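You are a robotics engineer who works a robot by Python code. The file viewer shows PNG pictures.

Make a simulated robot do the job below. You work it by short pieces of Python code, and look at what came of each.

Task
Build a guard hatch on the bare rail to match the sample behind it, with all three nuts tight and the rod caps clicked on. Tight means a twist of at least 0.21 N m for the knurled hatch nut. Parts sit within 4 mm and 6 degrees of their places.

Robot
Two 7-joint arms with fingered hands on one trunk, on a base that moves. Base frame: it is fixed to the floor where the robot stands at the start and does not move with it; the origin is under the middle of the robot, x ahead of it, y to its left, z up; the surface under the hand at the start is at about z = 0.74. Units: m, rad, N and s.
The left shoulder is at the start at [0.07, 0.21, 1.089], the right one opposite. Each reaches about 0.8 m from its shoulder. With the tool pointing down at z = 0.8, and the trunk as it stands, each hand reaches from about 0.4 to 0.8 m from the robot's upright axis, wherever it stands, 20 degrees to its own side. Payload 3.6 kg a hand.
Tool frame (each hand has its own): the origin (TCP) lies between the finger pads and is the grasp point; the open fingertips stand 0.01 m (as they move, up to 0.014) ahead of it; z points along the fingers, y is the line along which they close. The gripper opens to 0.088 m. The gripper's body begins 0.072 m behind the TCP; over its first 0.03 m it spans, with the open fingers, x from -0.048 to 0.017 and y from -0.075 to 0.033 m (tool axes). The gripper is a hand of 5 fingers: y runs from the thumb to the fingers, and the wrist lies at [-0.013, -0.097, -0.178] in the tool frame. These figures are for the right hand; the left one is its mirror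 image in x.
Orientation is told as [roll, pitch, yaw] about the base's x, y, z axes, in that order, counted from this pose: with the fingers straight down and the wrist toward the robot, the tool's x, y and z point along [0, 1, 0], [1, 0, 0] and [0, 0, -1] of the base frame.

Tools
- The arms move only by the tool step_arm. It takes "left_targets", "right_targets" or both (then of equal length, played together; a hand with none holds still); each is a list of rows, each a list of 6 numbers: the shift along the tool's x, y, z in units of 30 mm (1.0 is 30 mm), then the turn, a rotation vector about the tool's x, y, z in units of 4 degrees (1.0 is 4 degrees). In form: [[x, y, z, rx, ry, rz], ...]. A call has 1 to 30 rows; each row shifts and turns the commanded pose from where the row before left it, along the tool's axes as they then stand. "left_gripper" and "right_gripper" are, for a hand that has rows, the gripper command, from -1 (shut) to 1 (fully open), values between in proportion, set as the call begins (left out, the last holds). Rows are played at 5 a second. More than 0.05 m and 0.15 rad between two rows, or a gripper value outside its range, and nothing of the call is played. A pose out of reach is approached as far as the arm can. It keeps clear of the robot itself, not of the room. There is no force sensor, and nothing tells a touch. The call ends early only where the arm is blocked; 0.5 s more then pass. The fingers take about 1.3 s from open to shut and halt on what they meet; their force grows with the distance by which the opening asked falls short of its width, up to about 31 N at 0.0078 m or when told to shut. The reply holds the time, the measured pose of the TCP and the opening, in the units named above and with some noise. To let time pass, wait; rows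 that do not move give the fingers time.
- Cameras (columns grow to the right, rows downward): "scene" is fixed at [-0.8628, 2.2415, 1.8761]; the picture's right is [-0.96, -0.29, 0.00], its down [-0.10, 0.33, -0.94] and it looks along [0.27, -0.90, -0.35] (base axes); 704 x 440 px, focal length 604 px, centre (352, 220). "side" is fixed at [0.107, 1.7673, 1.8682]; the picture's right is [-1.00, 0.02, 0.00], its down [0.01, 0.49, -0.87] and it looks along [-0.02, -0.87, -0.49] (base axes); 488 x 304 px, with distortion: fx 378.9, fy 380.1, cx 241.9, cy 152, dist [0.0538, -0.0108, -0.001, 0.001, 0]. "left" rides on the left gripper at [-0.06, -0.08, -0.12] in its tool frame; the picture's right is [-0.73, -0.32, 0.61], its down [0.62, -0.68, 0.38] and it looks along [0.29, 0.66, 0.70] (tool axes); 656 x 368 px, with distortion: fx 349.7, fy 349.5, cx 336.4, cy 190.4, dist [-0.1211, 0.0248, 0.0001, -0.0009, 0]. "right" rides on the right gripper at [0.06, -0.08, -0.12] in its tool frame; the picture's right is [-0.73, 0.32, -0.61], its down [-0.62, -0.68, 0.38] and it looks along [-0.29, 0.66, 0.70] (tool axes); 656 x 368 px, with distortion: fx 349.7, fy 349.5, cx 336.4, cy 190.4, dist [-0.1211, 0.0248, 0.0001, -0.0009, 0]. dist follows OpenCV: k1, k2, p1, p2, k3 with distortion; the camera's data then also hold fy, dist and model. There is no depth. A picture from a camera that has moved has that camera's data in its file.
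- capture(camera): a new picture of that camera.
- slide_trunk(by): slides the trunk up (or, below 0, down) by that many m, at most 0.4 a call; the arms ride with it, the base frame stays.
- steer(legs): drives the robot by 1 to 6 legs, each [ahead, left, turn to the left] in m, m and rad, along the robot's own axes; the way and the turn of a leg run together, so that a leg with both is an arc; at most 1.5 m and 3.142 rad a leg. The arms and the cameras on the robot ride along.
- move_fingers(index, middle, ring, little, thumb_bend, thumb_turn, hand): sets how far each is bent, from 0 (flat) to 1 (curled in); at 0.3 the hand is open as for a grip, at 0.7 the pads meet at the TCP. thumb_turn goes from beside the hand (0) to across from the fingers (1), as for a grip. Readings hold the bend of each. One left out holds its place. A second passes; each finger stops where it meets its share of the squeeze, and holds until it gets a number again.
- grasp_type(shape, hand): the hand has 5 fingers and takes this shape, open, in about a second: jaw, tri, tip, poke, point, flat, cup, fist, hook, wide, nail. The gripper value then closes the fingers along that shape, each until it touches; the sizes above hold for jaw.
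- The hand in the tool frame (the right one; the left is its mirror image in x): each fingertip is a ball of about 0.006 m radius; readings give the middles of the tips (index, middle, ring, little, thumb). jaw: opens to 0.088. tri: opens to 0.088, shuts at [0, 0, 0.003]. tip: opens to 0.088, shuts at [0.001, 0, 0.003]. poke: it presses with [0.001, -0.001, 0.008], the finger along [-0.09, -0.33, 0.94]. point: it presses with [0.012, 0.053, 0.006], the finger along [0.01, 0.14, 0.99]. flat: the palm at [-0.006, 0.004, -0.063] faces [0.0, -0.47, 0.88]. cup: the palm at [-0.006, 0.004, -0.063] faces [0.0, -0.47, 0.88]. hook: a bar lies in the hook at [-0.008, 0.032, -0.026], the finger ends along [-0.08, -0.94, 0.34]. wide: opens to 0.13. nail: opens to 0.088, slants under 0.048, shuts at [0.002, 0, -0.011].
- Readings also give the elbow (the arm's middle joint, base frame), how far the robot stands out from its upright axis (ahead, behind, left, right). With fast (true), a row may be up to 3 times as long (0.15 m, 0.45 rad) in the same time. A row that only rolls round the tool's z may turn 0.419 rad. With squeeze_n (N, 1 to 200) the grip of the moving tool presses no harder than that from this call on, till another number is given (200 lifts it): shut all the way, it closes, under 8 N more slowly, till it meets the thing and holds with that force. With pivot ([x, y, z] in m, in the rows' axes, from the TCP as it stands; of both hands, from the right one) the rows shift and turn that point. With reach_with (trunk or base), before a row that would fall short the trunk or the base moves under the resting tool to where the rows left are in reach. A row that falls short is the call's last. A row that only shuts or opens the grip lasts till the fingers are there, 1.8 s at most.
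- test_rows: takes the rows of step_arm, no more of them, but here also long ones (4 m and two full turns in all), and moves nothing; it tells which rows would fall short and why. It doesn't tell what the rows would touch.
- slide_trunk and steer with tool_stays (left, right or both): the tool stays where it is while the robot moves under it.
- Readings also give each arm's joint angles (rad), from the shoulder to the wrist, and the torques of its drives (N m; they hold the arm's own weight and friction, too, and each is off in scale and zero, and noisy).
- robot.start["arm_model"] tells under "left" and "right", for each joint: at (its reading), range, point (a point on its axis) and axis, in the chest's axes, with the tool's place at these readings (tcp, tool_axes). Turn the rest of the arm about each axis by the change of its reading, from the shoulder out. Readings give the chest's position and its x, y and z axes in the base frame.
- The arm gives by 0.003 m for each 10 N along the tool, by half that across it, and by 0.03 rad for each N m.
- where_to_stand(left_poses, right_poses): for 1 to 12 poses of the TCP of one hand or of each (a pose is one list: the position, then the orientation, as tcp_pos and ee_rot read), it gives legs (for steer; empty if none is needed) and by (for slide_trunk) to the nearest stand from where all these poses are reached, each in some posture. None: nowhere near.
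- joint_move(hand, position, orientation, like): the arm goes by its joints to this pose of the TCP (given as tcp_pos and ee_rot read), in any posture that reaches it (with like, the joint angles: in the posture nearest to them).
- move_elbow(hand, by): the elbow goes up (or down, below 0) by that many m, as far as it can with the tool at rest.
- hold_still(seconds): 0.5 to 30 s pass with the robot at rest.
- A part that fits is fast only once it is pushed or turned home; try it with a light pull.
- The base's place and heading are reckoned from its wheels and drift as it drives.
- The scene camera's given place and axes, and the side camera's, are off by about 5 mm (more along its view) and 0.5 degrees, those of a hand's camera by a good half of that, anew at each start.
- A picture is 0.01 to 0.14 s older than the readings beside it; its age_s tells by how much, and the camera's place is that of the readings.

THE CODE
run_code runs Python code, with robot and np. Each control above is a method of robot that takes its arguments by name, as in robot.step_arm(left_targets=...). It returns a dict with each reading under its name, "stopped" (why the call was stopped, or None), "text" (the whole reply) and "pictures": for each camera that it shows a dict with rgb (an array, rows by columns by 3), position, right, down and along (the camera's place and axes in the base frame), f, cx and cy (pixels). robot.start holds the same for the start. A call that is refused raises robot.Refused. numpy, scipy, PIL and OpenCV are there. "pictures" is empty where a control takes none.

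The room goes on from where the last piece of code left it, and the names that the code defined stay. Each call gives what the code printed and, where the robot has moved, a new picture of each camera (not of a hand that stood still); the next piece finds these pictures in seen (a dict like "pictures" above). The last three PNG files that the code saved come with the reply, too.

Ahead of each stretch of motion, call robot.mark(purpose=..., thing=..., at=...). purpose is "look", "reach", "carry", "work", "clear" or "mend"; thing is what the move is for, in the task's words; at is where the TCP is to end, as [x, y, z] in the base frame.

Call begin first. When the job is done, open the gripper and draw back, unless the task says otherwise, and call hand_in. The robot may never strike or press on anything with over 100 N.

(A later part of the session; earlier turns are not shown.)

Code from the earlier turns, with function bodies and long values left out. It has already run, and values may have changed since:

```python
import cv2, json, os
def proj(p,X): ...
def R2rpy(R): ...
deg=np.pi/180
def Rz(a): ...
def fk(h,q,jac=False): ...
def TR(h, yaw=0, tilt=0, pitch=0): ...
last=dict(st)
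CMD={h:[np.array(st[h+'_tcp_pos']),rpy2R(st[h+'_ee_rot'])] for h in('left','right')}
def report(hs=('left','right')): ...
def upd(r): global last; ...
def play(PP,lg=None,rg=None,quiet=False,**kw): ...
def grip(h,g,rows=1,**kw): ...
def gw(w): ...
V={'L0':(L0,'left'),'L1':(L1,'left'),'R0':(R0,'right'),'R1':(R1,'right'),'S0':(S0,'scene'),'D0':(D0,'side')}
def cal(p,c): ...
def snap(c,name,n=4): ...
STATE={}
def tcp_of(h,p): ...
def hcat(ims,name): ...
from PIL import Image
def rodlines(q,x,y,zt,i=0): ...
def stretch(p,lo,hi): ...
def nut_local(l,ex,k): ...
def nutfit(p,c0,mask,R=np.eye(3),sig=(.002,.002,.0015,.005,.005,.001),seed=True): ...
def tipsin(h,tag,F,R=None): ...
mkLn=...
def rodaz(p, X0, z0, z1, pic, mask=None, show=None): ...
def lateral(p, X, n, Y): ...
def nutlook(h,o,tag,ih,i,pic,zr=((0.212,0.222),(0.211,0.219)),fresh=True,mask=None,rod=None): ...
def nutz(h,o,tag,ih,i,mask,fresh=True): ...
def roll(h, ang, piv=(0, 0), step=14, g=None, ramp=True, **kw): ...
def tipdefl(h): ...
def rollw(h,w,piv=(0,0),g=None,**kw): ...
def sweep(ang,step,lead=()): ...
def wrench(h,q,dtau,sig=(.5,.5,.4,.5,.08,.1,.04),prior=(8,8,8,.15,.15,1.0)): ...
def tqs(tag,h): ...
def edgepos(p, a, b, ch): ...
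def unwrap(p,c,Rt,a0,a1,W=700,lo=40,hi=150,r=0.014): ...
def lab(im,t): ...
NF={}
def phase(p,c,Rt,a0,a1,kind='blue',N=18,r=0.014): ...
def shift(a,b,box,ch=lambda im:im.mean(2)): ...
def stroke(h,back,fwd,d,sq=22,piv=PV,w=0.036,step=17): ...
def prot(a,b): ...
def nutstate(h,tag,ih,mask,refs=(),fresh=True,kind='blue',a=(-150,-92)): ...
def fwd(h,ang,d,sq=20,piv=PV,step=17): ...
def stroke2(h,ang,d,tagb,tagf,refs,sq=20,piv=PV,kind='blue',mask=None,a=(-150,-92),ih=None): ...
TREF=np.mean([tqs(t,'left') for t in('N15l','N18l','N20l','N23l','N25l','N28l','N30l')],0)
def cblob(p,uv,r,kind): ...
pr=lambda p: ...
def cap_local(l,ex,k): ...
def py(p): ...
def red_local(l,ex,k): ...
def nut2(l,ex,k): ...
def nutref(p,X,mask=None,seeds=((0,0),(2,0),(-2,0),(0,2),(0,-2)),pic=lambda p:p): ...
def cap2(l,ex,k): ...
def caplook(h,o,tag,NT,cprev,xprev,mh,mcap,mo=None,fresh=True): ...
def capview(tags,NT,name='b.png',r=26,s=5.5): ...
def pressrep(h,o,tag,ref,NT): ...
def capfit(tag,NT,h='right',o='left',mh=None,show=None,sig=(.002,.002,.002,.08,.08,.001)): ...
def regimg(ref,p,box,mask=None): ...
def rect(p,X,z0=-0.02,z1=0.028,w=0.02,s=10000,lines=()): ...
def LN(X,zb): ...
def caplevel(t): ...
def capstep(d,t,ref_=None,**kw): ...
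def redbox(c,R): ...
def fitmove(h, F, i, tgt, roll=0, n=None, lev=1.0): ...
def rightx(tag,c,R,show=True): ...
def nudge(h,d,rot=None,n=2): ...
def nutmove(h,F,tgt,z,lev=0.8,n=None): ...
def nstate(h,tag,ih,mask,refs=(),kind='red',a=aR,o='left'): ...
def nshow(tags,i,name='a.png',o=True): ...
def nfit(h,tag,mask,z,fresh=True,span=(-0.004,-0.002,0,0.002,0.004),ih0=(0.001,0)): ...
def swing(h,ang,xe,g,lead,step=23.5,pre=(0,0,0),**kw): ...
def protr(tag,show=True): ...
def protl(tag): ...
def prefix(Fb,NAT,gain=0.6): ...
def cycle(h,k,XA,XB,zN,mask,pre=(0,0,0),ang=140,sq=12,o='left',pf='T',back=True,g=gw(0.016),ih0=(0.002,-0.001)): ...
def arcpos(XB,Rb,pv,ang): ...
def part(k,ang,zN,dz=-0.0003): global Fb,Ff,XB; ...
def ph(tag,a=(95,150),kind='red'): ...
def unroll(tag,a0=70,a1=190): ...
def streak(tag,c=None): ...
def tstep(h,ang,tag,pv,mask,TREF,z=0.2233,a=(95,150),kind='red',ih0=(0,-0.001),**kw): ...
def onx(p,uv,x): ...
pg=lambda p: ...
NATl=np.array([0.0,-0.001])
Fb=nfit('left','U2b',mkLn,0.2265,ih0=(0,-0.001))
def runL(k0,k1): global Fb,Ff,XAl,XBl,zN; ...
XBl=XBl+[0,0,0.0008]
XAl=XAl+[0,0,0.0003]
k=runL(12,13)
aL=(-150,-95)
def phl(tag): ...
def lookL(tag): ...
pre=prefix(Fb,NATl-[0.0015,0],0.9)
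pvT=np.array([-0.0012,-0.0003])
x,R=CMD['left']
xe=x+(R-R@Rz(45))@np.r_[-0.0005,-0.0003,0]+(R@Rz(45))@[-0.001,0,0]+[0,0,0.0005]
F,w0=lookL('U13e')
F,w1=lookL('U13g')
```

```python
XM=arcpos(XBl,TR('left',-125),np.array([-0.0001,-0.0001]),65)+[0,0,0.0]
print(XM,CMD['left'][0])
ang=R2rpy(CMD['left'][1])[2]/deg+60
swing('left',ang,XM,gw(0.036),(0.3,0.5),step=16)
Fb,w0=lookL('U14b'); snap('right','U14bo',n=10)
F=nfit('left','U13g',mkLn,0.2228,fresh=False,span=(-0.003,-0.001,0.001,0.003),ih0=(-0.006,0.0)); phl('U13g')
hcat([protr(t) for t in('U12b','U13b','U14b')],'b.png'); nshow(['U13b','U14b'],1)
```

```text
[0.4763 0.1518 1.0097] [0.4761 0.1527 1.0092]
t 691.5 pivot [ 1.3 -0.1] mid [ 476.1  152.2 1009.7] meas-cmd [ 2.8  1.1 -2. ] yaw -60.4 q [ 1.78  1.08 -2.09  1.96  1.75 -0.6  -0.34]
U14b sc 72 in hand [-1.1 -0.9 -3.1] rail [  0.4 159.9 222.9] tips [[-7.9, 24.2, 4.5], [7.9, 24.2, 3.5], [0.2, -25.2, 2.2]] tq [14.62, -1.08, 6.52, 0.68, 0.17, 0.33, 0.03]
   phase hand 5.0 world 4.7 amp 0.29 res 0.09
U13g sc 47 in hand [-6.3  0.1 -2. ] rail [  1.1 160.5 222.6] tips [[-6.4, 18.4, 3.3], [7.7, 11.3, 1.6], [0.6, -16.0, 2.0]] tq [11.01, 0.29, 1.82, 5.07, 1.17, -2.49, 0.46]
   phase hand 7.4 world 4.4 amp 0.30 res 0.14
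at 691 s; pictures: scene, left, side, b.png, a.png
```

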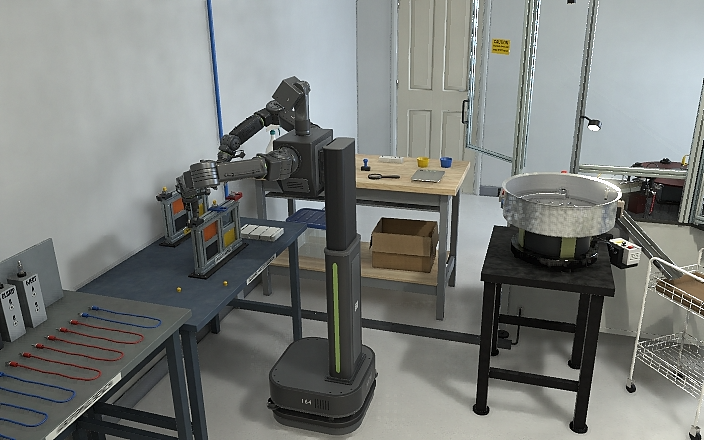

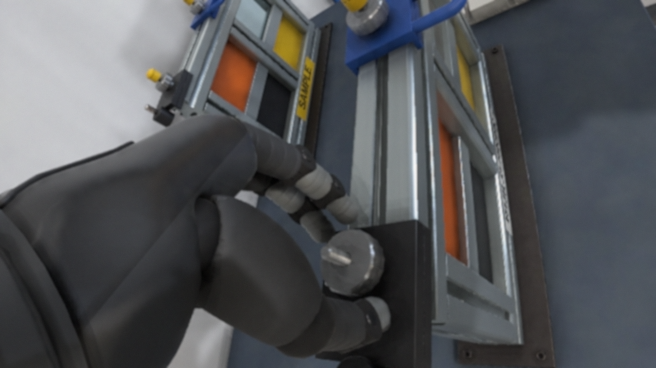

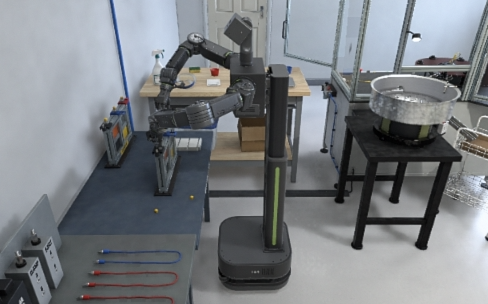

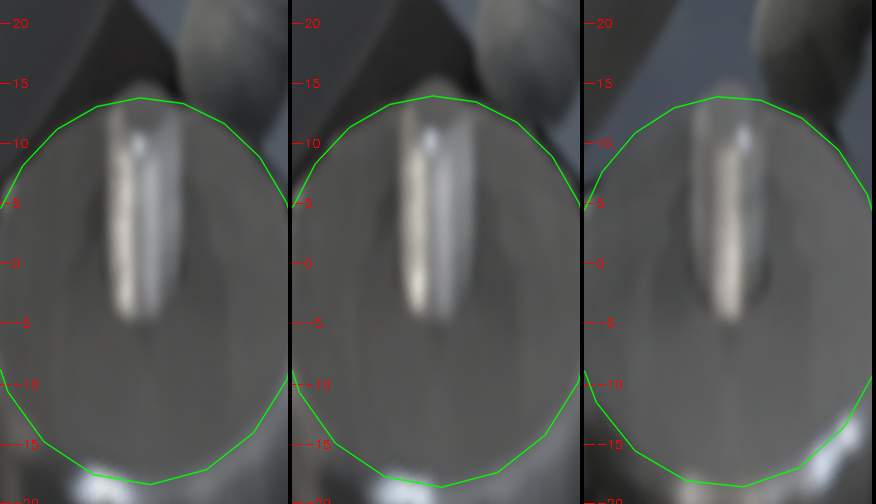

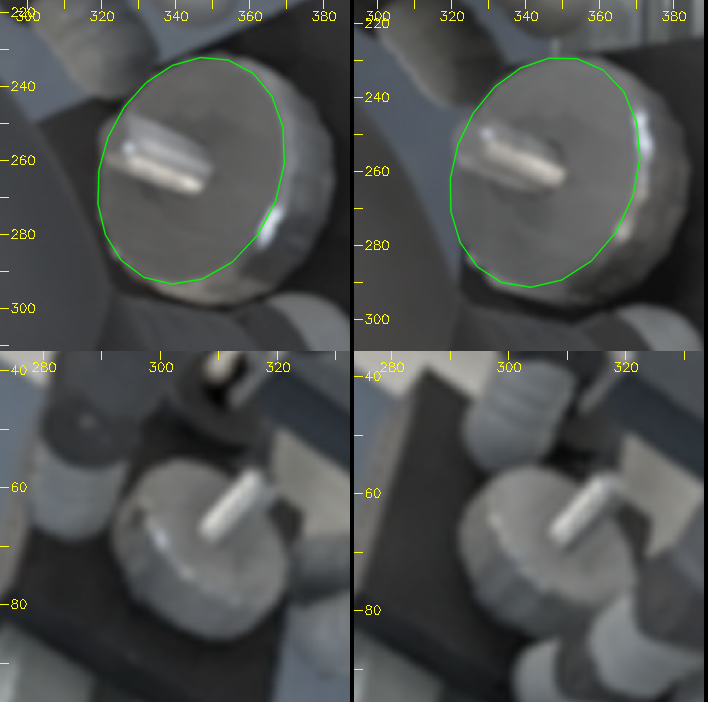

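```python
robot.mark(purpose='work',thing='knurled nut on the left rod: tighten',at=[0.477,0.152,1.009])
rollw('left',[0.2,0.2,0.3,0.3,5,7,7,6],(0.0,-0.0005),g=gw(0.0125),squeeze_n=20)
F,w1=lookL('U14f'); y1=R2rpy(F['Rt'])[2]/deg
robot.mark(purpose='clear',thing='knurled nut on the left rod',at=[0.477,0.152,1.05])
grip('left',gw(0.036))
F,w2=lookL('U14o'); print('yaw loaded/free',y1,R2rpy(F['Rt'])[2]/deg,'nut turned',(w0-w2)%20)
wrench('left',last['left_joint angles'],tqs('U14f','left')-tqs('U14o','left'))
nshow(['U14b','U14f','U14o'],1,o=False)
```

```text
t 693.6
left pos [0.4804 0.1536 1.0089] rpy [ -0.2  -0.3 -86.1] w 0.0189 | meas-cmd mm [ 4.3  1.9 -0.8] deg [-0.3   0.15 -0.06] q [1.63, 1.018, -1.897, 1.763, 2.122, -0.878, -1.045] elb [0.2536, 0.414, 1.2692]
U14f sc 47 in hand [-1.7 -0.1 -1.8] rail [  0.7 160.3 223.1] tips [[-7.7, 16.2, 2.6], [8.8, 13.8, 1.9], [-4.8, -16.2, 1.5]] tq [15.25, -2.11, 6.51, 2.84, 0.97, -0.43, 0.01]
   phase hand 12.2 world 6.3 amp 0.41 res 0.38
t 695.1 chest [0.0061, -0.0416, 1.2664]
left pos [0.4786 0.1523 1.0104] rpy [ -0.1  -0.2 -86.2] w 0.0365 | meas-cmd mm [2.5 0.6 0.7] deg [-0.18  0.1  -0.23] q [1.63, 1.016, -1.897, 1.765, 2.122, -0.88, -1.044] elb [0.2536, 0.414, 1.2692]
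U14o sc 63 in hand [ 0.8 -0.7 -0.5] rail [  2.1 159.5 223.5] tips [[-6.5, 24.3, 3.3], [8.2, 24.2, 3.5], [-0.1, -25.2, 2.9]] tq [16.79, 0.16, 6.26, 0.24, 0.29, 0.14, 0.05]
   phase hand 10.2 world 4.1 amp 0.27 res 0.12
yaw loaded/free -85.86386401082571 -86.14071404782432 nut turned 0.6574818237090838
hand exerts F [-3.8 -4.1 -0.2] M [ 0.09  0.02 -0.27] sd [0.88 0.81 0.91 0.13 0.14 0.09]
at 695 s; pictures: scene, left, side, a.png
```

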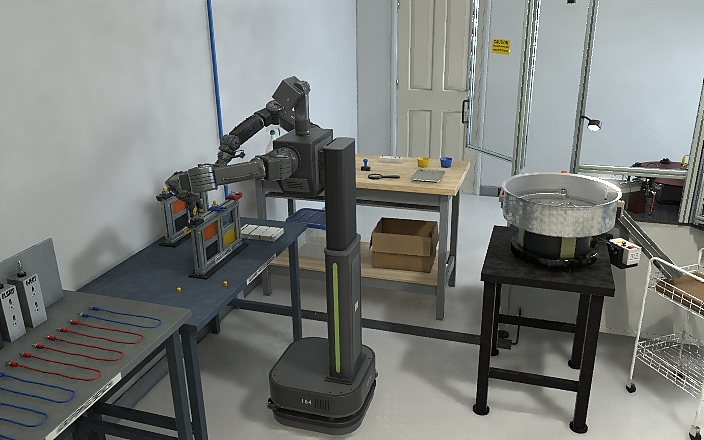

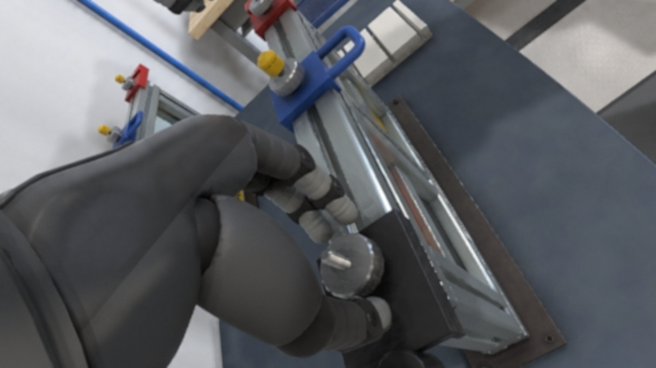

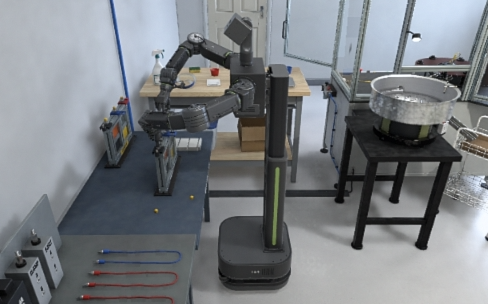

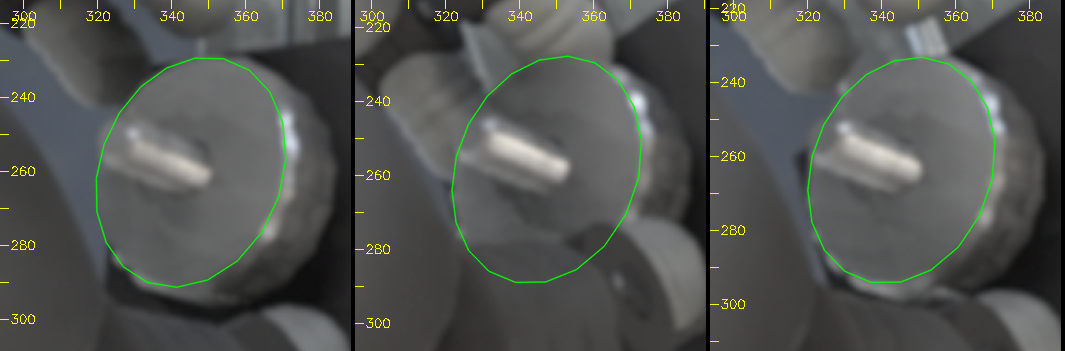

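```python
robot.mark(purpose='work',thing='knurled nut on the left rod: tighten',at=[0.477,0.152,1.009])
x,R=CMD['left']; y0=R2rpy(R)[2]/deg; print(y0)
swing('left',16,x+[0,0,-0.0015]+R@[0.0003,0,0],gw(0.036),(2,),step=14)
Fb,w0=lookL('U15b')
rest=R2rpy(CMD['left'][1])[2]/deg+125
pre=prefix(Fb,NATl-[0.0005,0],0.8); x,R=CMD['left']; dl=R.T@pre/0.03
rows=[[*map(float,dl/2),0,0,0.05]]*2+[[0,0,0,0,0,0.05]]*2+[[0,0,0,0,0,float((rest-0.8)*f/4)] for f in(0.2,0.28,0.28,0.24)]
r=upd(robot.step_arm(left_targets=rows,left_gripper=gw(0.012),squeeze_n=22)); CMD['left']=[x+pre,R@Rz(rest)]; report(['left'])
F,w1=lookL('U15f')
TREFl=np.mean([tqs(f'U{j}f','left') for j in range(3,12)],0)
wrench('left',last['left_joint angles'],tqs('U15f','left')-TREFl)
robot.mark(purpose='clear',thing='knurled nut on the left rod',at=[0.477,0.152,1.05])
grip('left',gw(0.036))
F2,w2=lookL('U15o'); print('yaw loaded/free',R2rpy(F['Rt'])[2]/deg,R2rpy(F2['Rt'])[2]/deg,'nut turned',(w0-w2)%20)
wrench('left',last['left_joint angles'],tqs('U15f','left')-tqs('U15o','left'))
nshow(['U15b','U15f','U15o'],1,o=False)
```

```text
-86.00000000000023
t 696.3 pivot [0.2 1.1] mid [ 476.2  151.7 1008.2] meas-cmd [ 0.5  1.1 -0.5] yaw -102.4 q [ 1.59  0.94 -1.85  1.64  2.21 -1.07 -1.34]
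U15b sc 66 in hand [-0.2 -2.1 -3.5] rail [  1.8 160.4 222.5] tips [[-6.5, 24.3, 3.3], [8.2, 24.2, 3.5], [-0.1, -25.2, 2.9]] tq [18.3, 0.86, 6.03, 0.44, 0.3, 0.09, 0.07]
   phase hand 5.5 world 3.0 amp 0.28 res 0.13
left pos [0.4789 0.153  1.0067] rpy [   0.2   -0.2 -124.8] w 0.0204 | meas-cmd mm [ 2.5  1.3 -1.5] deg [-0.24 -0.04  0.21] q [1.599, 0.81, -1.868, 1.487, 2.285, -1.319, -1.7] elb [0.3003, 0.376, 1.2656]
U15f sc 44 in hand [-0.9 -0.9 -3.7] rail [  2.7 162.  223.1] tips [[-6.2, 15.4, 3.1], [7.9, 14.8, 1.9], [-5.8, -15.7, 1.9]] tq [19.0, -1.24, 5.84, 1.19, 0.62, -0.28, -0.06]
   phase hand 3.0 world 18.2 amp 0.35 res 0.73
hand exerts F [-3.  -0.5 -2.4] M [ 0.06 -0.02 -0.09] sd [0.87 0.72 0.81 0.12 0.14 0.08]
t 700.0 chest [0.0075, -0.0413, 1.2663]
left pos [0.4787 0.1528 1.0072] rpy [   0.1   -0.1 -125.1] w 0.0363 | meas-cmd mm [ 2.3  1.1 -1. ] deg [-0.11 -0.06 -0.13] q [1.599, 0.808, -1.868, 1.485, 2.285, -1.323, -1.703] elb [0.3003, 0.376, 1.2656]
U15o sc 72 in hand [-1.  -0.9 -3.4] rail [  1.8 160.5 222.9] tips [[-6.9, 23.2, 2.6], [8.2, 23.9, 2.5], [-0.2, -25.3, 2.1]] tq [19.13, -0.08, 5.96, 0.13, 0.38, -0.09, 0.03]
   phase hand 7.9 world 2.8 amp 0.24 res 0.13
yaw loaded/free -124.85781252019947 -125.05377000632636 nut turned 0.19413709449882788
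hand exerts F [-1.3 -1.7 -0.1] M [ 0.08 -0.   -0.18] sd [0.87 0.72 0.81 0.12 0.14 0.08]
at 700 s; pictures: scene, left, side, a.png
```

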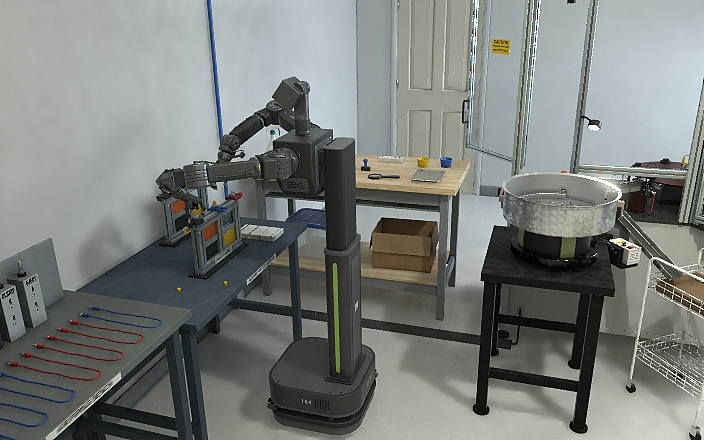

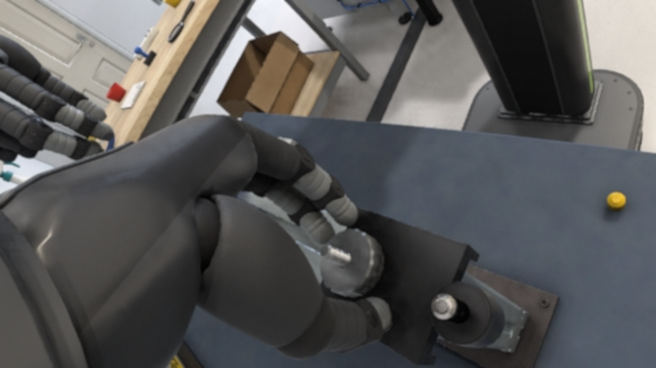

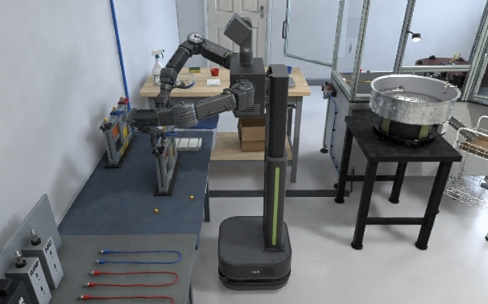

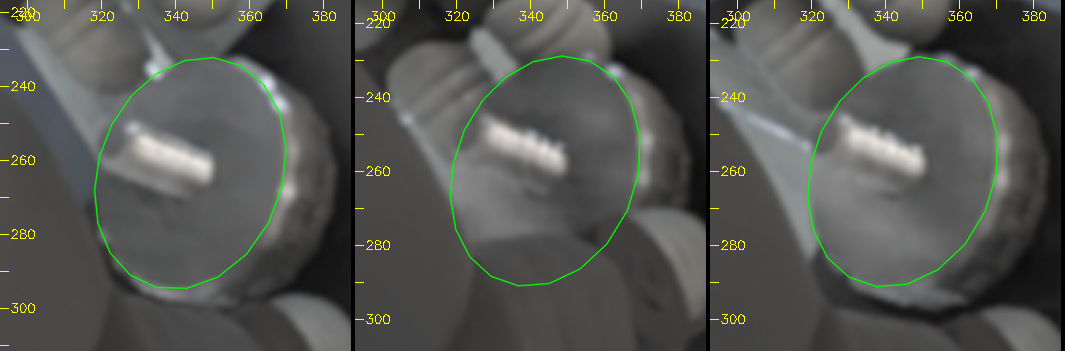

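```python
def jt(h,tag):
    q=np.array(STATE[tag][0][h+'_joint angles']); xc,Rc_,J,P=fk(h,q,True); return np.c_[J[:3].T@Rc_,J[3:].T@Rc_]
np.set_printoptions(linewidth=200,precision=3,suppress=True)
A=jt('left','U15f'); print('left B, columns tool Fx Fy Fz Mx My Mz'); print(A)
T=np.array([tqs(f'U{j}f','left') for j in range(3,13)]+[tqs('U15f','left'),tqs('U15o','left')]); print(T-T[-1])
def est(h,tag,ref,sig=(.4,.4,.3,.35,.06,.06,.03),prior=(10,10,10,.15,.04,1.0),show=True):
    A=jt(h,tag); d=tqs(tag,h)-(tqs(ref,h) if isinstance(ref,str) else ref); M_=np.vstack([A/np.array(sig)[:,None],np.diag(1/np.array(prior))]); b_=np.r_[d/sig,np.zeros(6)]
    w=np.linalg.lstsq(M_,b_,rcond=None)[0]; sd=np.sqrt(np.diag(np.linalg.inv(M_.T@M_)))
    if show: print(tag,'tool F',np.round(w[:3],1),'M',np.round(w[3:],2),'sdMz',round(sd[5],3),'res',np.round(d-A@w,2))
    return w
for j in range(3,13): est('left',f'U{j}f','U15o')
est('left','U15f','U15o'); est('left','U14f','U14o'); est('left','U13e','U14o'); est('left','U13g','U15b'); est('right','T19f','T19o')
```

```text
left B, columns tool Fx Fy Fz Mx My Mz
[[ 0.212 -0.148 -0.404  0.577  0.817  0.003]
 [-0.212 -0.336 -0.002 -0.019  0.017 -1.   ]
 [ 0.26   0.044 -0.306 -0.145  0.989  0.02 ]
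 [-0.094  0.328 -0.007 -0.271 -0.059  0.961]
 [ 0.018  0.174 -0.094 -0.96  -0.05  -0.274]
 [ 0.199 -0.015  0.023  0.129  0.792 -0.597]
 [-0.03   0.01  -0.008 -0.    -0.602 -0.799]]
[[ 1.75 -0.68  1.55 -0.03  0.37  0.14 -0.05]
 [ 0.25  0.59  0.85  0.02  0.36 -0.07 -0.01]
 [ 1.92 -1.56  1.98 -0.64  0.27  0.55 -0.17]
 [ 4.01  0.14  2.26 -0.01  0.5   0.19 -0.03]
 [ 0.72 -0.91  1.01 -0.76 -0.04  0.39 -0.15]
 [-0.71 -0.77  0.91  0.14  0.13  0.13 -0.09]
 [ 1.32 -1.43  0.74 -0.42  0.15  0.54 -0.16]
 [ 0.28 -0.63  0.6  -0.3   0.09  0.09 -0.08]
 [ 2.45 -1.33  1.32 -0.29  0.24  0.51 -0.19]
 [ 1.7  -1.57  1.7  -1.25 -0.05  0.83 -0.3 ]
 [-0.13 -1.16 -0.12  1.06  0.24 -0.19 -0.09]
 [ 0.    0.    0.    0.    0.    0.    0.  ]]
U3f tool F [ 1.4  0.3 -3.7] M [ 0.04 -0.    0.06] sdMz 0.041 res [-0.01 -0.22  0.05 -0.08 -0.01 -0.01  0.  ]
U4f tool F [-0.  0. -2.] M [-0.16  0.01  0.02] sdMz 0.041 res [-0.46  0.6   0.22 -0.07  0.02  0.01 -0.01]
U5f tool F [ 3.6  0.  -3.1] M [ 0.05 -0.01  0.12] sdMz 0.041 res [-0.1  -0.65  0.11 -0.46 -0.01 -0.02  0.01]
U6f tool F [ 1.7 -1.  -7.3] M [0.04 0.   0.03] sdMz 0.041 res [ 0.54  0.19 -0.37  0.39  0.    0.02 -0.  ]
U7f tool F [ 2.4 -0.6 -0.8] M [ 0.01 -0.01  0.11] sdMz 0.041 res [-0.21 -0.49  0.17 -0.44 -0.   -0.02  0.  ]
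U8f tool F [1.1 1.  0.1] M [ 0.01 -0.    0.09] sdMz 0.041 res [-0.73 -0.1   0.63 -0.18 -0.02 -0.02  0.  ]
U9f tool F [ 3.2  0.4 -0.8] M [ 0.02 -0.01  0.1 ] sdMz 0.041 res [ 0.38 -0.53 -0.33 -0.34  0.01 -0.01  0.  ]
U10f tool F [ 0.9  0.1 -0.8] M [-0.01 -0.01  0.08] sdMz 0.041 res [-0.19 -0.32  0.13 -0.35 -0.   -0.01  0.  ]
U11f tool F [ 3.3  0.  -2.9] M [ 0.06 -0.01  0.15] sdMz 0.041 res [ 0.56 -0.46 -0.42 -0.13  0.   -0.    0.  ]
U12f tool F [ 5.  -1.2 -1.4] M [ 0.02 -0.01  0.2 ] sdMz 0.041 res [-0.08 -0.69  0.04 -0.6  -0.   -0.02  0.  ]
U15f tool F [-0.3  2.3  0.1] M [ 0.1  -0.    0.16] sdMz 0.041 res [ 0.26 -0.28 -0.1   0.13 -0.01 -0.    0.  ]
U14f tool F [-4.2  4.   0. ] M [ 0.14 -0.    0.27] sdMz 0.043 res [-0.52 -0.27  0.56  0.07 -0.04 -0.02  0.01]
U13e tool F [-11.5   1.4   1.6] M [-0.01  0.01  0.1 ] sdMz 0.042 res [-0.54  0.47  0.43  0.45 -0.02  0.01  0.  ]
U13g tool F [-13.8   4.9   6.4] M [-0.02  0.    0.02] sdMz 0.042 res [-0.94  0.36  0.71  0.16 -0.01 -0.    0.  ]
T19f tool F [-0.8  1.8 -0.3] M [-0.05 -0.    0.38] sdMz 0.042 res [ 0.29 -0.42 -0.25  0.05 -0.   -0.    0.  ]
at 700 s; pictures: none, as the robot has not moved
```

```python
robot.mark(purpose='work',thing='knurled nut on the left rod: tighten',at=[0.477,0.152,1.009])
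x,R=CMD['left']; XM=x+(R@Rz(-27))@[0.0012,0,0]+[0,0,0.0005]
swing('left',-27,XM,gw(0.036),(2,),step=16)
Fb,w0=lookL('U16b')
pre=prefix(Fb,np.array([-0.0025,-0.001]),0.8); x,R=CMD['left']
play({'left':[(x+pre*0.7,R)]+[(x+pre,R)]*4},lg=gw(0.0125),squeeze_n=20,quiet=True)
F,w=lookL('U16c')
def refL(tag):
    y=R2rpy(NF[tag]['Rt'])[2]/deg; f=(y+102.4)/(-125.1+102.4); return tqs('U15b','left')*(1-f)+tqs('U15o','left')*f
est('left','U16c',refL('U16c'))
for t,a in(('U16d',[6,7]),('U16e',[7]),('U16g',[7])):
    rollw('left',a,(-0.002,-0.0005)); F,w=lookL(t); w_=est('left',t,refL(t))
    if abs(w_[0])>12: break
nshow([t for t in('U16c','U16d','U16e','U16g') if t in NF],1,o=False)
```

```text
t 701.4 pivot [-0.6 -2.5] mid [ 477.   151.6 1008.7] meas-cmd [2.6 0.1 0.8] yaw -98.1 q [ 1.62  0.95 -1.9   1.66  2.22 -1.   -1.29]
U16b sc 77 in hand [-1.8 -1.4 -3.2] rail [ -0.  160.1 223.1] tips [[-6.9, 23.2, 2.6], [8.2, 23.9, 2.5], [-0.2, -25.3, 2.1]] tq [16.65, 0.65, 6.42, 0.55, 0.37, 0.07, -0.02]
   phase hand 2.6 world 4.6 amp 0.30 res 0.08
U16c sc 60 in hand [-1.7 -0.9 -3.9] rail [  0.6 161.3 223. ] tips [[-7.8, 15.9, 3.1], [7.6, 14.5, 2.0], [-0.8, -16.7, 2.3]] tq [16.93, -0.92, 6.38, 1.14, 0.62, 0.08, 0.08]
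   phase hand 2.5 world 4.2 amp 0.31 res 0.16
U16c tool F [-0.6  3.3  1.1] M [ 0.09 -0.01  0.07] sdMz 0.042 res [-0.5  -0.59  0.47 -0.5  -0.01 -0.03  0.01]
t 704.1
left pos [0.48  0.152 1.008] rpy [   0.1   -0.2 -111.2] w 0.0199 | meas-cmd mm [ 2.4  0.9 -1. ] deg [-0.18  0.01 -0.21] q [1.59, 0.887, -1.852, 1.573, 2.253, -1.171, -1.492] elb [0.282, 0.3912, 1.2665]
U16d sc 50 in hand [-2.1 -0.1 -2.1] rail [  0.9 159.6 223.2] tips [[-6.8, 15.7, 3.1], [8.1, 14.6, 2.3], [-4.3, -17.0, 2.1]] tq [16.35, -1.17, 5.66, 1.88, 0.88, -0.63, 0.13]
   phase hand 15.2 world 4.1 amp 0.34 res 0.19
U16d tool F [-3.3  4.1  1.2] M [ 0.07 -0.01  0.08] sdMz 0.041 res [-0.61 -0.45  0.56 -0.35 -0.02 -0.03  0.01]
t 704.9
left pos [0.48  0.152 1.008] rpy [   0.1   -0.3 -117.6] w 0.0199 | meas-cmd mm [ 2.6  1.  -0.8] deg [-0.33  0.11  0.37] q [1.609, 0.848, -1.874, 1.531, 2.286, -1.237, -1.6] elb [0.2913, 0.3829, 1.2673]
U16e sc 50 in hand [-2.7 -0.6 -2.7] rail [  1.4 160.9 223. ] tips [[-6.8, 15.7, 3.1], [7.5, 12.8, 2.9], [-4.7, -17.3, 1.8]] tq [17.73, -0.88, 6.09, 1.6, 0.87, -0.78, 0.02]
   phase hand 4.1 world 6.4 amp 0.05 res 0.36
U16e tool F [-3.   3.1 -0.9] M [ 0.04 -0.01  0.2 ] sdMz 0.041 res [-0.44 -0.3   0.4  -0.24 -0.01 -0.02  0.  ]
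t 705.5
left pos [0.48  0.152 1.008] rpy [   0.1   -0.2 -124.7] w 0.0197 | meas-cmd mm [ 2.7  0.8 -1. ] deg [-0.25  0.04  0.27] q [1.593, 0.806, -1.859, 1.482, 2.283, -1.325, -1.698] elb [0.2997, 0.3762, 1.2669]
U16g sc 53 in hand [-2.8 -0.8 -3.2] rail [  1.5 160.6 222.1] tips [[-6.8, 15.7, 3.1], [7.5, 12.8, 2.9], [-4.7, -17.3, 1.8]] tq [17.53, -1.49, 5.93, 1.69, 0.86, -0.62, -0.14]
   phase hand 6.1 world 1.3 amp 0.20 res 0.48
U16g tool F [-1.4  3.9  0.7] M [ 0.01 -0.    0.31] sdMz 0.041 res [-0.44 -0.11  0.38 -0.14 -0.01 -0.01  0.  ]
at 706 s; pictures: scene, left, side, a.png
```

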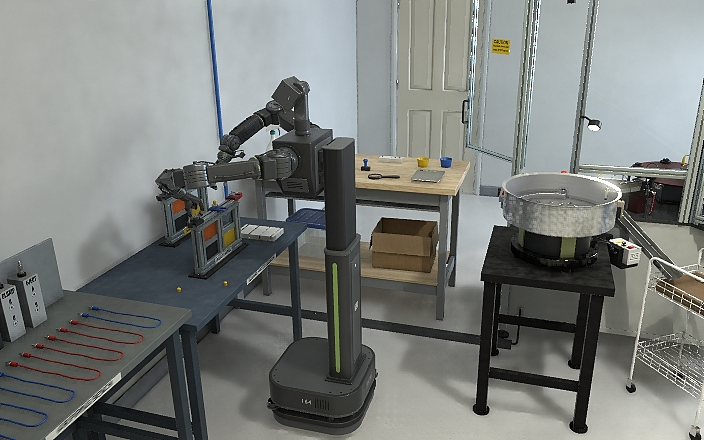

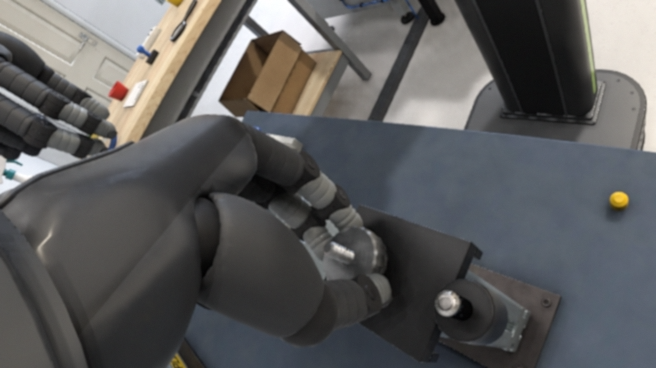

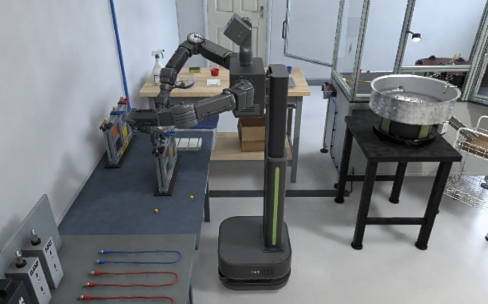

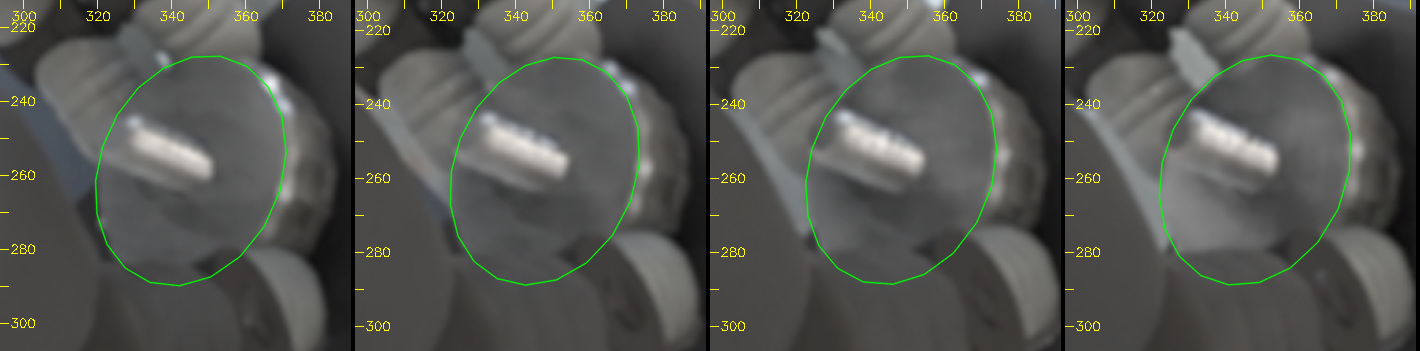

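```python
rollw('left',[6],(-0.002,-0.0005)); F,w=lookL('U16h')
robot.mark(purpose='clear',thing='knurled nut on the left rod',at=[0.477,0.152,1.05])
grip('left',gw(0.036))
F2,w2=lookL('U16o'); print('nut turned',(w0-w2)%20)
est('left','U16h','U16o'); est('left','U16g','U16o')
nshow(['U16g','U16h','U16o'],1,o=False)
```

```text
t 706.3
left pos [0.482 0.149 1.008] rpy [   0.1   -0.3 -131.1] w 0.0176 | meas-cmd mm [ 4.8 -1.6 -0.2] deg [-0.25  0.14 -0.09] q [1.616, 0.759, -1.908, 1.443, 2.309, -1.365, -1.803] elb [0.3095, 0.3622, 1.2724]
U16h sc 81 in hand [-5.3 -1.7 -2.3] rail [  0.1 159.9 222. ] tips [[-7.0, 15.2, 2.8], [8.1, 9.3, 0.8], [12.1, -3.4, -4.3]] tq [21.14, 2.61, 5.12, -0.88, -0.24, -0.85, 0.17]
   phase hand 4.0 world 12.8 amp 0.35 res 0.16
t 707.6 chest [0.0064, -0.0404, 1.2691]
left pos [0.479 0.151 1.01 ] rpy [   0.1   -0.2 -131.4] w 0.0376 | meas-cmd mm [2.5 0.3 0.8] deg [-0.17  0.07 -0.44] q [1.618, 0.761, -1.908, 1.442, 2.307, -1.372, -1.806] elb [0.3092, 0.3636, 1.2719]
U16o sc 75 in hand [-2.7 -1.5 -1.2] rail [  0.8 160.3 222.5] tips [[-6.7, 24.2, 2.9], [7.4, 23.9, 3.6], [-0.7, -26.1, 2.3]] tq [19.19, -0.24, 5.85, -0.45, 0.4, -0.18, 0.02]
   phase hand 4.7 world 13.3 amp 0.31 res 0.25
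nut turned 11.210354612087372
U16h tool F [-4.1 -4.2 -3.2] M [ 0.07  0.01 -0.07] sdMz 0.04 res [ 0.68  0.48 -0.44  0.78 -0.    0.03 -0.  ]
U16g tool F [-1.2  4.3  1. ] M [0.07 0.   0.29] sdMz 0.041 res [-0.44  0.23  0.49  0.38 -0.02 -0.    0.  ]
at 708 s; pictures: scene, left, side, a.png
```

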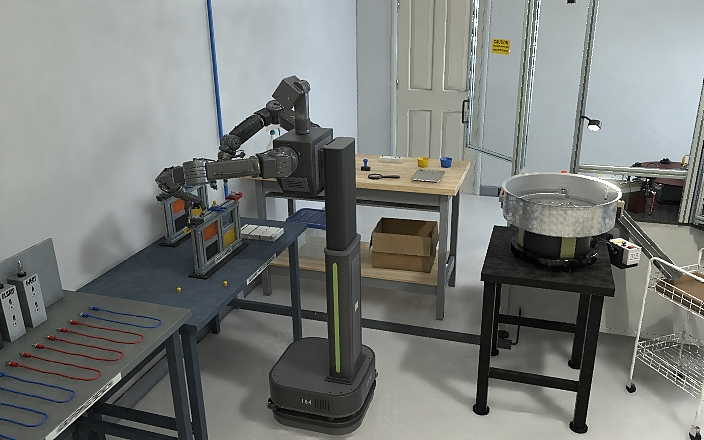

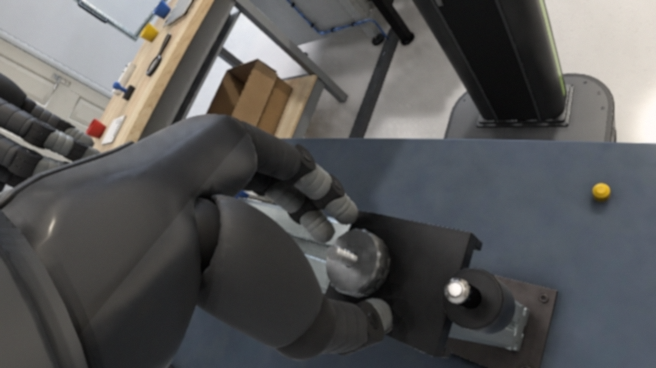

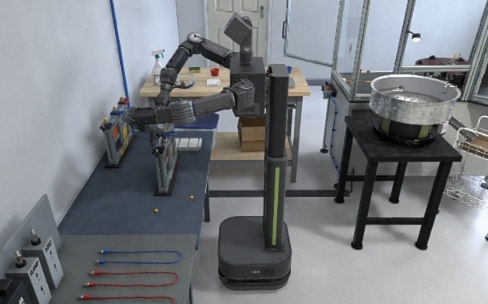

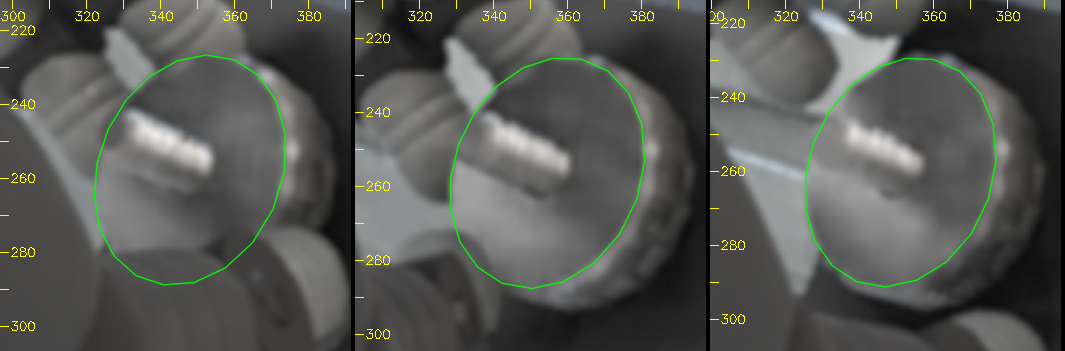

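```python
def unrollw(tag,a0=-330,a1=-150,lo=10,hi=130):
    p=cal(*V[tag]); F=NF[tag]; a=np.linspace(a0,a1,1080)*deg; z=np.linspace(0.002,-0.014,128)
    A,Z=np.meshgrid(a,z); P=F['c']+np.c_[0.014*np.cos(A.ravel()),0.014*np.sin(A.ravel()),Z.ravel()]
    uv=proj(p,P).reshape(*A.shape,2).astype(np.float32); im=cv2.remap(stretch(p,lo,hi)['rgb'],uv[...,0],uv[...,1],cv2.INTER_CUBIC); im=np.ascontiguousarray(np.clip(im,0,255).astype(np.uint8))
    for d in range(a0+10,a1,20): c=int((d-a0)*6); cv2.line(im,(c,0),(c,10),(255,255,0),1); cv2.line(im,(c,118),(c,128),(255,255,0),1)
    cv2.putText(im,tag,(3,22),0,0.5,(255,255,0),1); return im
tg=('U16b','U16c','U16d','U16e','U16g','U16h','U16o')
Image.fromarray(np.concatenate([unrollw(t) for t in tg],0)).save('a.png')
for t in tg:
    o=[]
    for a in((-150,-95),(-140,-95),(-135,-100),(-130,-88)):
        p_=ph(t,a,'blue'); o.append('%.1f (%.2f/%.2f)'%((p_[0]+p_[1])%20,p_[2],p_[3]))
    print(t,o)
```

```text
U16b ['4.6 (0.30/0.08)', '4.3 (0.31/0.08)', '4.0 (0.30/0.06)', '4.4 (0.37/0.08)']
U16c ['4.2 (0.31/0.16)', '3.8 (0.33/0.16)', '3.0 (0.32/0.10)', '4.3 (0.42/0.09)']
U16d ['4.1 (0.34/0.19)', '4.2 (0.31/0.15)', '4.2 (0.23/0.05)', '3.5 (0.38/0.12)']
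U16e ['6.4 (0.05/0.36)', '2.6 (0.25/0.11)', '2.5 (0.24/0.09)', '2.2 (0.33/0.14)']
U16g ['1.3 (0.20/0.48)', '17.0 (0.28/0.19)', '16.8 (0.34/0.14)', '15.8 (0.39/0.23)']
U16h ['12.8 (0.35/0.16)', '12.6 (0.46/0.11)', '12.6 (0.44/0.12)', '12.9 (0.41/0.15)']
U16o ['13.3 (0.31/0.25)', '12.7 (0.47/0.18)', '12.8 (0.46/0.19)', '13.8 (0.45/0.27)']
at 708 s; pictures: a.png
```

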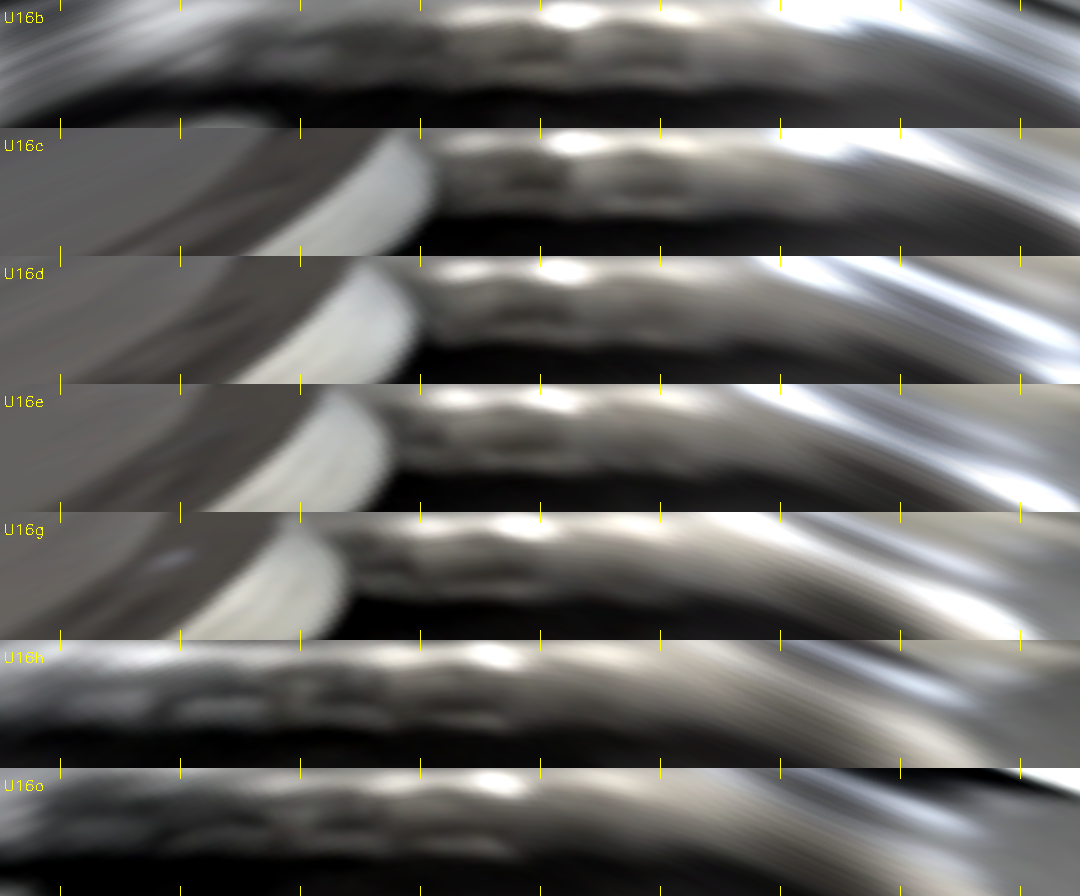

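```python
tags=[t for t in STATE if 350<STATE[t][0]['time_s']<432 and V[t][1]=='left' and abs(STATE[t][0]['left_tcp_pos'][2]-1.012)<0.012]
tags.sort(key=lambda t:STATE[t][0]['time_s'])
for t in tags:
    s=STATE[t][0]; T=np.array(s['left_fingertips'])[[0,1,4],:2]*1e3
    o='%s t %.1f yaw %.1f tips %s tq %s'%(t,s['time_s'],s['left_ee_rot'][2]/deg,T.round(1).tolist(),s['left_joint torques'])
    if t in NF:
        p=cal(*V[t]); x,R=tcp_of('left',V[t][0]); yaw=R2rpy(R)[2]/deg; p_=phase(p,NF[t]['c'],Rz(yaw),-140,-95,kind='blue'); o+=' ih %s world %.1f (%.2f/%.2f)'%(np.round(R.T@(NF[t]['c']-x)*1e3,1),(p_[0]+yaw)%20,p_[1],p_[2])
    print(o)
print(TREF)
```

```text
N16l t 350.4 yaw 15.0 tips [[-7.1, 24.7], [7.0, 23.7], [0.0, -25.1]] tq [19.01, 0.36, 5.24, -0.6, -0.26, -0.29, 0.01] ih [-0.1  0.4 -3.6] world 13.4 (0.32/0.12)
N17l t 354.0 yaw -55.1 tips [[-1.8, 17.0], [9.0, 15.0], [1.0, -16.9]] tq [18.75, 1.62, 5.2, -0.94, -0.2, -0.24, -0.03] ih [ 0.5  0.5 -3.9] world 8.3 (0.26/0.09)
N18l t 355.9 yaw -127.7 tips [[-9.1, 15.0], [7.4, 15.1], [-0.8, -15.2]] tq [21.3, 2.32, 4.73, -0.88, -0.26, -0.45, -0.01] ih [-0.2  1.1 -3.5] world 8.1 (0.33/0.09)
N19l t 362.9 yaw -127.8 tips [[-9.1, 15.2], [9.5, 15.6], [-0.4, -15.4]] tq [22.95, -0.53, 7.42, 1.29, 0.97, -0.15, 0.15] ih [ 0.9  1.9 -6.2] world 1.6 (0.27/0.11)
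N20l t 369.1 yaw -127.8 tips [[-6.8, 16.1], [7.8, 16.1], [-0.6, -16.2]] tq [21.37, 0.58, 5.43, 0.85, 0.32, -0.51, 0.07] ih [ 0.2  0.5 -2.1] world 15.1 (0.28/0.08)
N21l t 376.2 yaw -134.9 tips [[-9.0, 14.5], [6.0, 16.2], [-1.3, -16.6]] tq [23.5, 0.41, 6.62, -0.98, 0.27, 0.15, -0.06] ih [ 0.4  0.4 -1.9] world 1.7 (0.28/0.07)
N22l t 378.8 yaw 15.3 tips [[-8.4, 24.4], [6.9, 24.4], [0.9, -24.8]] tq [18.69, 0.14, 5.6, -0.49, -0.29, -0.21, 0.04] ih [-0.7  0.9 -1.6] world 0.2 (0.39/0.13)
N23l t 383.1 yaw -127.9 tips [[-9.3, 15.1], [7.4, 16.8], [0.6, -15.9]] tq [21.73, 0.35, 6.19, -0.04, 0.32, -0.15, 0.01] ih [-0.1  0.8 -2.1] world 12.7 (0.29/0.07)
N24l t 385.9 yaw 12.1 tips [[-7.7, 23.6], [7.3, 23.7], [1.0, -24.6]] tq [17.67, 0.54, 5.5, -0.45, -0.3, -0.25, 0.04] ih [ 0.1  1.9 -1.9] world 12.4 (0.25/0.08)
N25l t 390.4 yaw -128.1 tips [[-7.6, 16.9], [8.5, 16.6], [-0.7, -16.1]] tq [21.14, -0.97, 6.26, 1.26, 0.8, -0.24, 0.11] ih [-0.5  0.9 -2.2] world 2.8 (0.27/0.09)
N26l t 393.2 yaw 12.1 tips [[-7.1, 22.3], [7.2, 23.8], [-0.5, -24.9]] tq [18.82, 0.36, 5.0, -0.61, -0.27, -0.27, 0.01] ih [-0.8  1.2 -2.1] world 0.7 (0.30/0.11)
N27l t 396.4 yaw -37.8 tips [[-7.1, 16.6], [8.6, 16.0], [-0.6, -15.9]] tq [19.78, 0.37, 5.93, -1.42, -0.45, 0.0, 0.02] ih [ 0.7  0.2 -3.9] world 10.6 (0.29/0.20)
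N28l t 398.3 yaw -127.8 tips [[-8.2, 15.6], [7.8, 17.1], [2.0, -16.1]] tq [20.88, 0.37, 6.45, -0.56, 0.23, -0.02, -0.03] ih [ 1.3  1.4 -2.2] world 18.3 (0.33/0.07)
N29l t 400.8 yaw 11.9 tips [[-6.1, 23.9], [7.7, 23.8], [-0.8, -23.9]] tq [19.01, 0.25, 5.17, -0.12, -0.29, -0.24, 0.06] ih [-0.6  0.4 -1.4] world 13.4 (0.37/0.16)
N30l t 403.7 yaw -127.7 tips [[-7.0, 17.7], [6.8, 17.0], [-0.9, -15.1]] tq [23.37, -0.26, 7.13, 0.13, 0.42, 0.39, -0.03] ih [ 0.1 -0.  -3.2] world 1.9 (0.26/0.06)
N31l t 406.3 yaw 12.3 tips [[-6.9, 24.7], [6.9, 24.3], [0.1, -25.9]] tq [19.15, 0.27, 5.19, -0.68, -0.27, -0.24, -0.01] ih [ 0.6  0.1 -1.7] world 17.5 (0.36/0.11)
N32l t 409.9 yaw -127.8 tips [[-8.1, 12.4], [7.1, 16.0], [-5.7, -12.7]] tq [25.9, -0.15, 8.29, -2.73, -0.1, 1.12, -0.37] ih [-1.7  1.  -2.2] world nan (nan/nan)
N33l t 412.0 yaw -82.8 tips [[-6.3, 24.5], [6.9, 24.1], [-0.2, -25.1]] tq [18.32, -0.45, 6.12, -0.72, 0.16, 0.21, -0.01] ih [-0.6 -0.1 -3.2] world 13.0 (0.28/0.06)
N34l t 413.6 yaw -82.8 tips [[-8.3, 14.8], [7.5, 16.6], [-0.9, -16.1]] tq [17.78, -0.19, 6.36, 0.98, 0.45, 0.01, 0.1] ih [ 0.4  0.  -1.8] world 12.3 (0.26/0.09)
N35l t 415.0 yaw -104.9 tips [[-9.4, 13.9], [12.2, 13.0], [-4.6, -14.3]] tq [17.07, -1.51, 5.74, 2.88, 0.87, -0.7, 0.08] ih [ 0.8  1.  -1.8] world 16.2 (0.27/0.45)
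N36l t 416.4 yaw -128.5 tips [[-5.3, 9.8], [13.4, 13.3], [-9.7, 0.8]] tq [31.03, 4.38, 9.95, -8.57, -1.6, 2.7, -0.57] ih [ 0.5  0.6 -2. ] world 15.0 (0.21/0.20)
N37l t 418.6 yaw -72.9 tips [[-7.1, 24.8], [7.2, 22.8], [-0.2, -25.4]] tq [19.47, 0.3, 5.68, -0.46, 0.0, 0.28, 0.06] ih [-0.7 -0.5 -3.3] world 11.9 (0.26/0.10)
N38l t 421.7 yaw -102.8 tips [[-6.8, 14.9], [8.0, 16.3], [-3.1, -16.4]] tq [21.03, -0.54, 6.96, 0.29, 0.24, 0.47, -0.04] ih [ 1.5 -0.  -1.4] world 13.2 (0.36/0.41)
N39l t 423.1 yaw -127.3 tips [[-7.0, 14.1], [7.3, 17.0], [-6.0, -13.5]] tq [24.24, -0.8, 7.58, -1.72, -0.15, 1.2, -0.46] ih [ 2.5  0.9 -2.2] world 5.6 (0.81/0.81)
[21.556  0.569  5.983  0.101  0.316 -0.256  0.037]
at 708 s; pictures: none, as the robot has not moved
```

```python
for t in('N18l','N19l','N20l','N23l','N25l','N28l','N30l','N32l','N36l','N39l'): est('left',t,TREF)
est('left','N35l','N33l'); est('left','N38l','N37l')
print(jt('left','N39l'))
print([t for t in STATE if 423<STATE[t][0]['time_s']<432])
for t in [t for t in STATE if 423.2<STATE[t][0]['time_s']<432]: print(t,STATE[t][0]['time_s'],STATE[t][0]['left_tcp_pos'],np.round(np.array(STATE[t][0]['left_ee_rot'])/deg,1),STATE[t][0]['left_joint torques'],STATE[t][0]['left_width'])
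tg=('N31l','N32l','N33l','N34l','N35l','N36l','N37l','N38l','N39l')
def unrollb(tag,a0=-330,a1=-150):
    return unrollw(tag,a0,a1,10,200)
Image.fromarray(np.concatenate([unrollb(t) for t in tg[1:]],0)).save('a.png')
```

```text
N18l tool F [-0.6 -3.3  1.8] M [-0.11  0.    0.01] sdMz 0.041 res [ 0.11  0.26 -0.23 -0.05  0.02  0.01 -0.01]
N19l tool F [ 0.1  2.6 -3.7] M [ 0.13  0.   -0.07] sdMz 0.041 res [ 0.24 -0.05 -0.03  0.42 -0.02  0.01  0.  ]
N20l tool F [-1.3  0.5  0.4] M [0.07 0.   0.01] sdMz 0.041 res [ 0.27  0.07 -0.13  0.38 -0.01  0.01  0.  ]
N23l tool F [ 0.6  0.1 -0.2] M [ 0.01 -0.    0.02] sdMz 0.041 res [-0.   -0.09  0.01 -0.09 -0.   -0.    0.  ]
N25l tool F [-0.3  3.3 -0.1] M [ 0.09 -0.   -0.03] sdMz 0.041 res [ 0.11 -0.19  0.01  0.1  -0.01 -0.    0.  ]
N28l tool F [ 1.3 -0.1  0.9] M [-0.06 -0.    0.03] sdMz 0.041 res [-0.6  -0.07  0.42 -0.42 -0.   -0.02 -0.  ]
N30l tool F [ 3.2  0.8 -1.8] M [ 0.11  0.   -0.  ] sdMz 0.041 res [ 0.48 -0.14 -0.26  0.34 -0.01  0.01  0.  ]
N32l tool F [ 8.1 -2.9 -3.9] M [ 0.03 -0.01  0.22] sdMz 0.041 res [ 0.64 -0.86 -0.54 -0.74  0.02 -0.01  0.  ]
N36l tool F [ 16.5 -14.9  -7.5] M [-0.24 -0.01  0.02] sdMz 0.041 res [ 0.77 -0.56 -1.01 -1.27  0.08 -0.   -0.01]
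N39l tool F [ 8.4 -0.9 -0.5] M [ 0.05 -0.01  0.31] sdMz 0.041 res [ 0.54 -0.55 -0.43 -0.32  0.01 -0.    0.  ]
N35l tool F [-5.9  2.3 -0.8] M [0.09 0.01 0.14] sdMz 0.043 res [ 0.08  0.44  0.1   1.   -0.05  0.02  0.01]
N38l tool F [ 0.2  1.5 -3.1] M [0.09 0.   0.17] sdMz 0.044 res [ 0.33 -0.11 -0.12  0.31 -0.02  0.    0.  ]
[[ 0.209 -0.159 -0.4    0.61   0.793  0.003]
 [-0.108 -0.425  0.001  0.011 -0.005 -1.   ]
 [ 0.236  0.11  -0.334 -0.434  0.901 -0.009]
 [-0.179  0.315 -0.01  -0.238 -0.105  0.966]
 [-0.029  0.166 -0.093 -0.917 -0.303 -0.259]
 [ 0.199  0.024  0.001 -0.094  0.795 -0.599]
 [-0.03   0.01  -0.008 -0.    -0.602 -0.799]]
['N39l', 'C0l', 'C0r']
C0l 430.7 [0.587, 0.3323, 0.8657] [ 0.   0.2 30. ] [18.05, 1.08, 5.1, -0.71, -0.3, -0.04, 0.06] 0.0658
C0r 430.7 [0.587, 0.3323, 0.8657] [ 0.   0.2 30. ] [18.05, 1.08, 5.1, -0.71, -0.3, -0.04, 0.06] 0.0658
at 708 s; pictures: a.png
```

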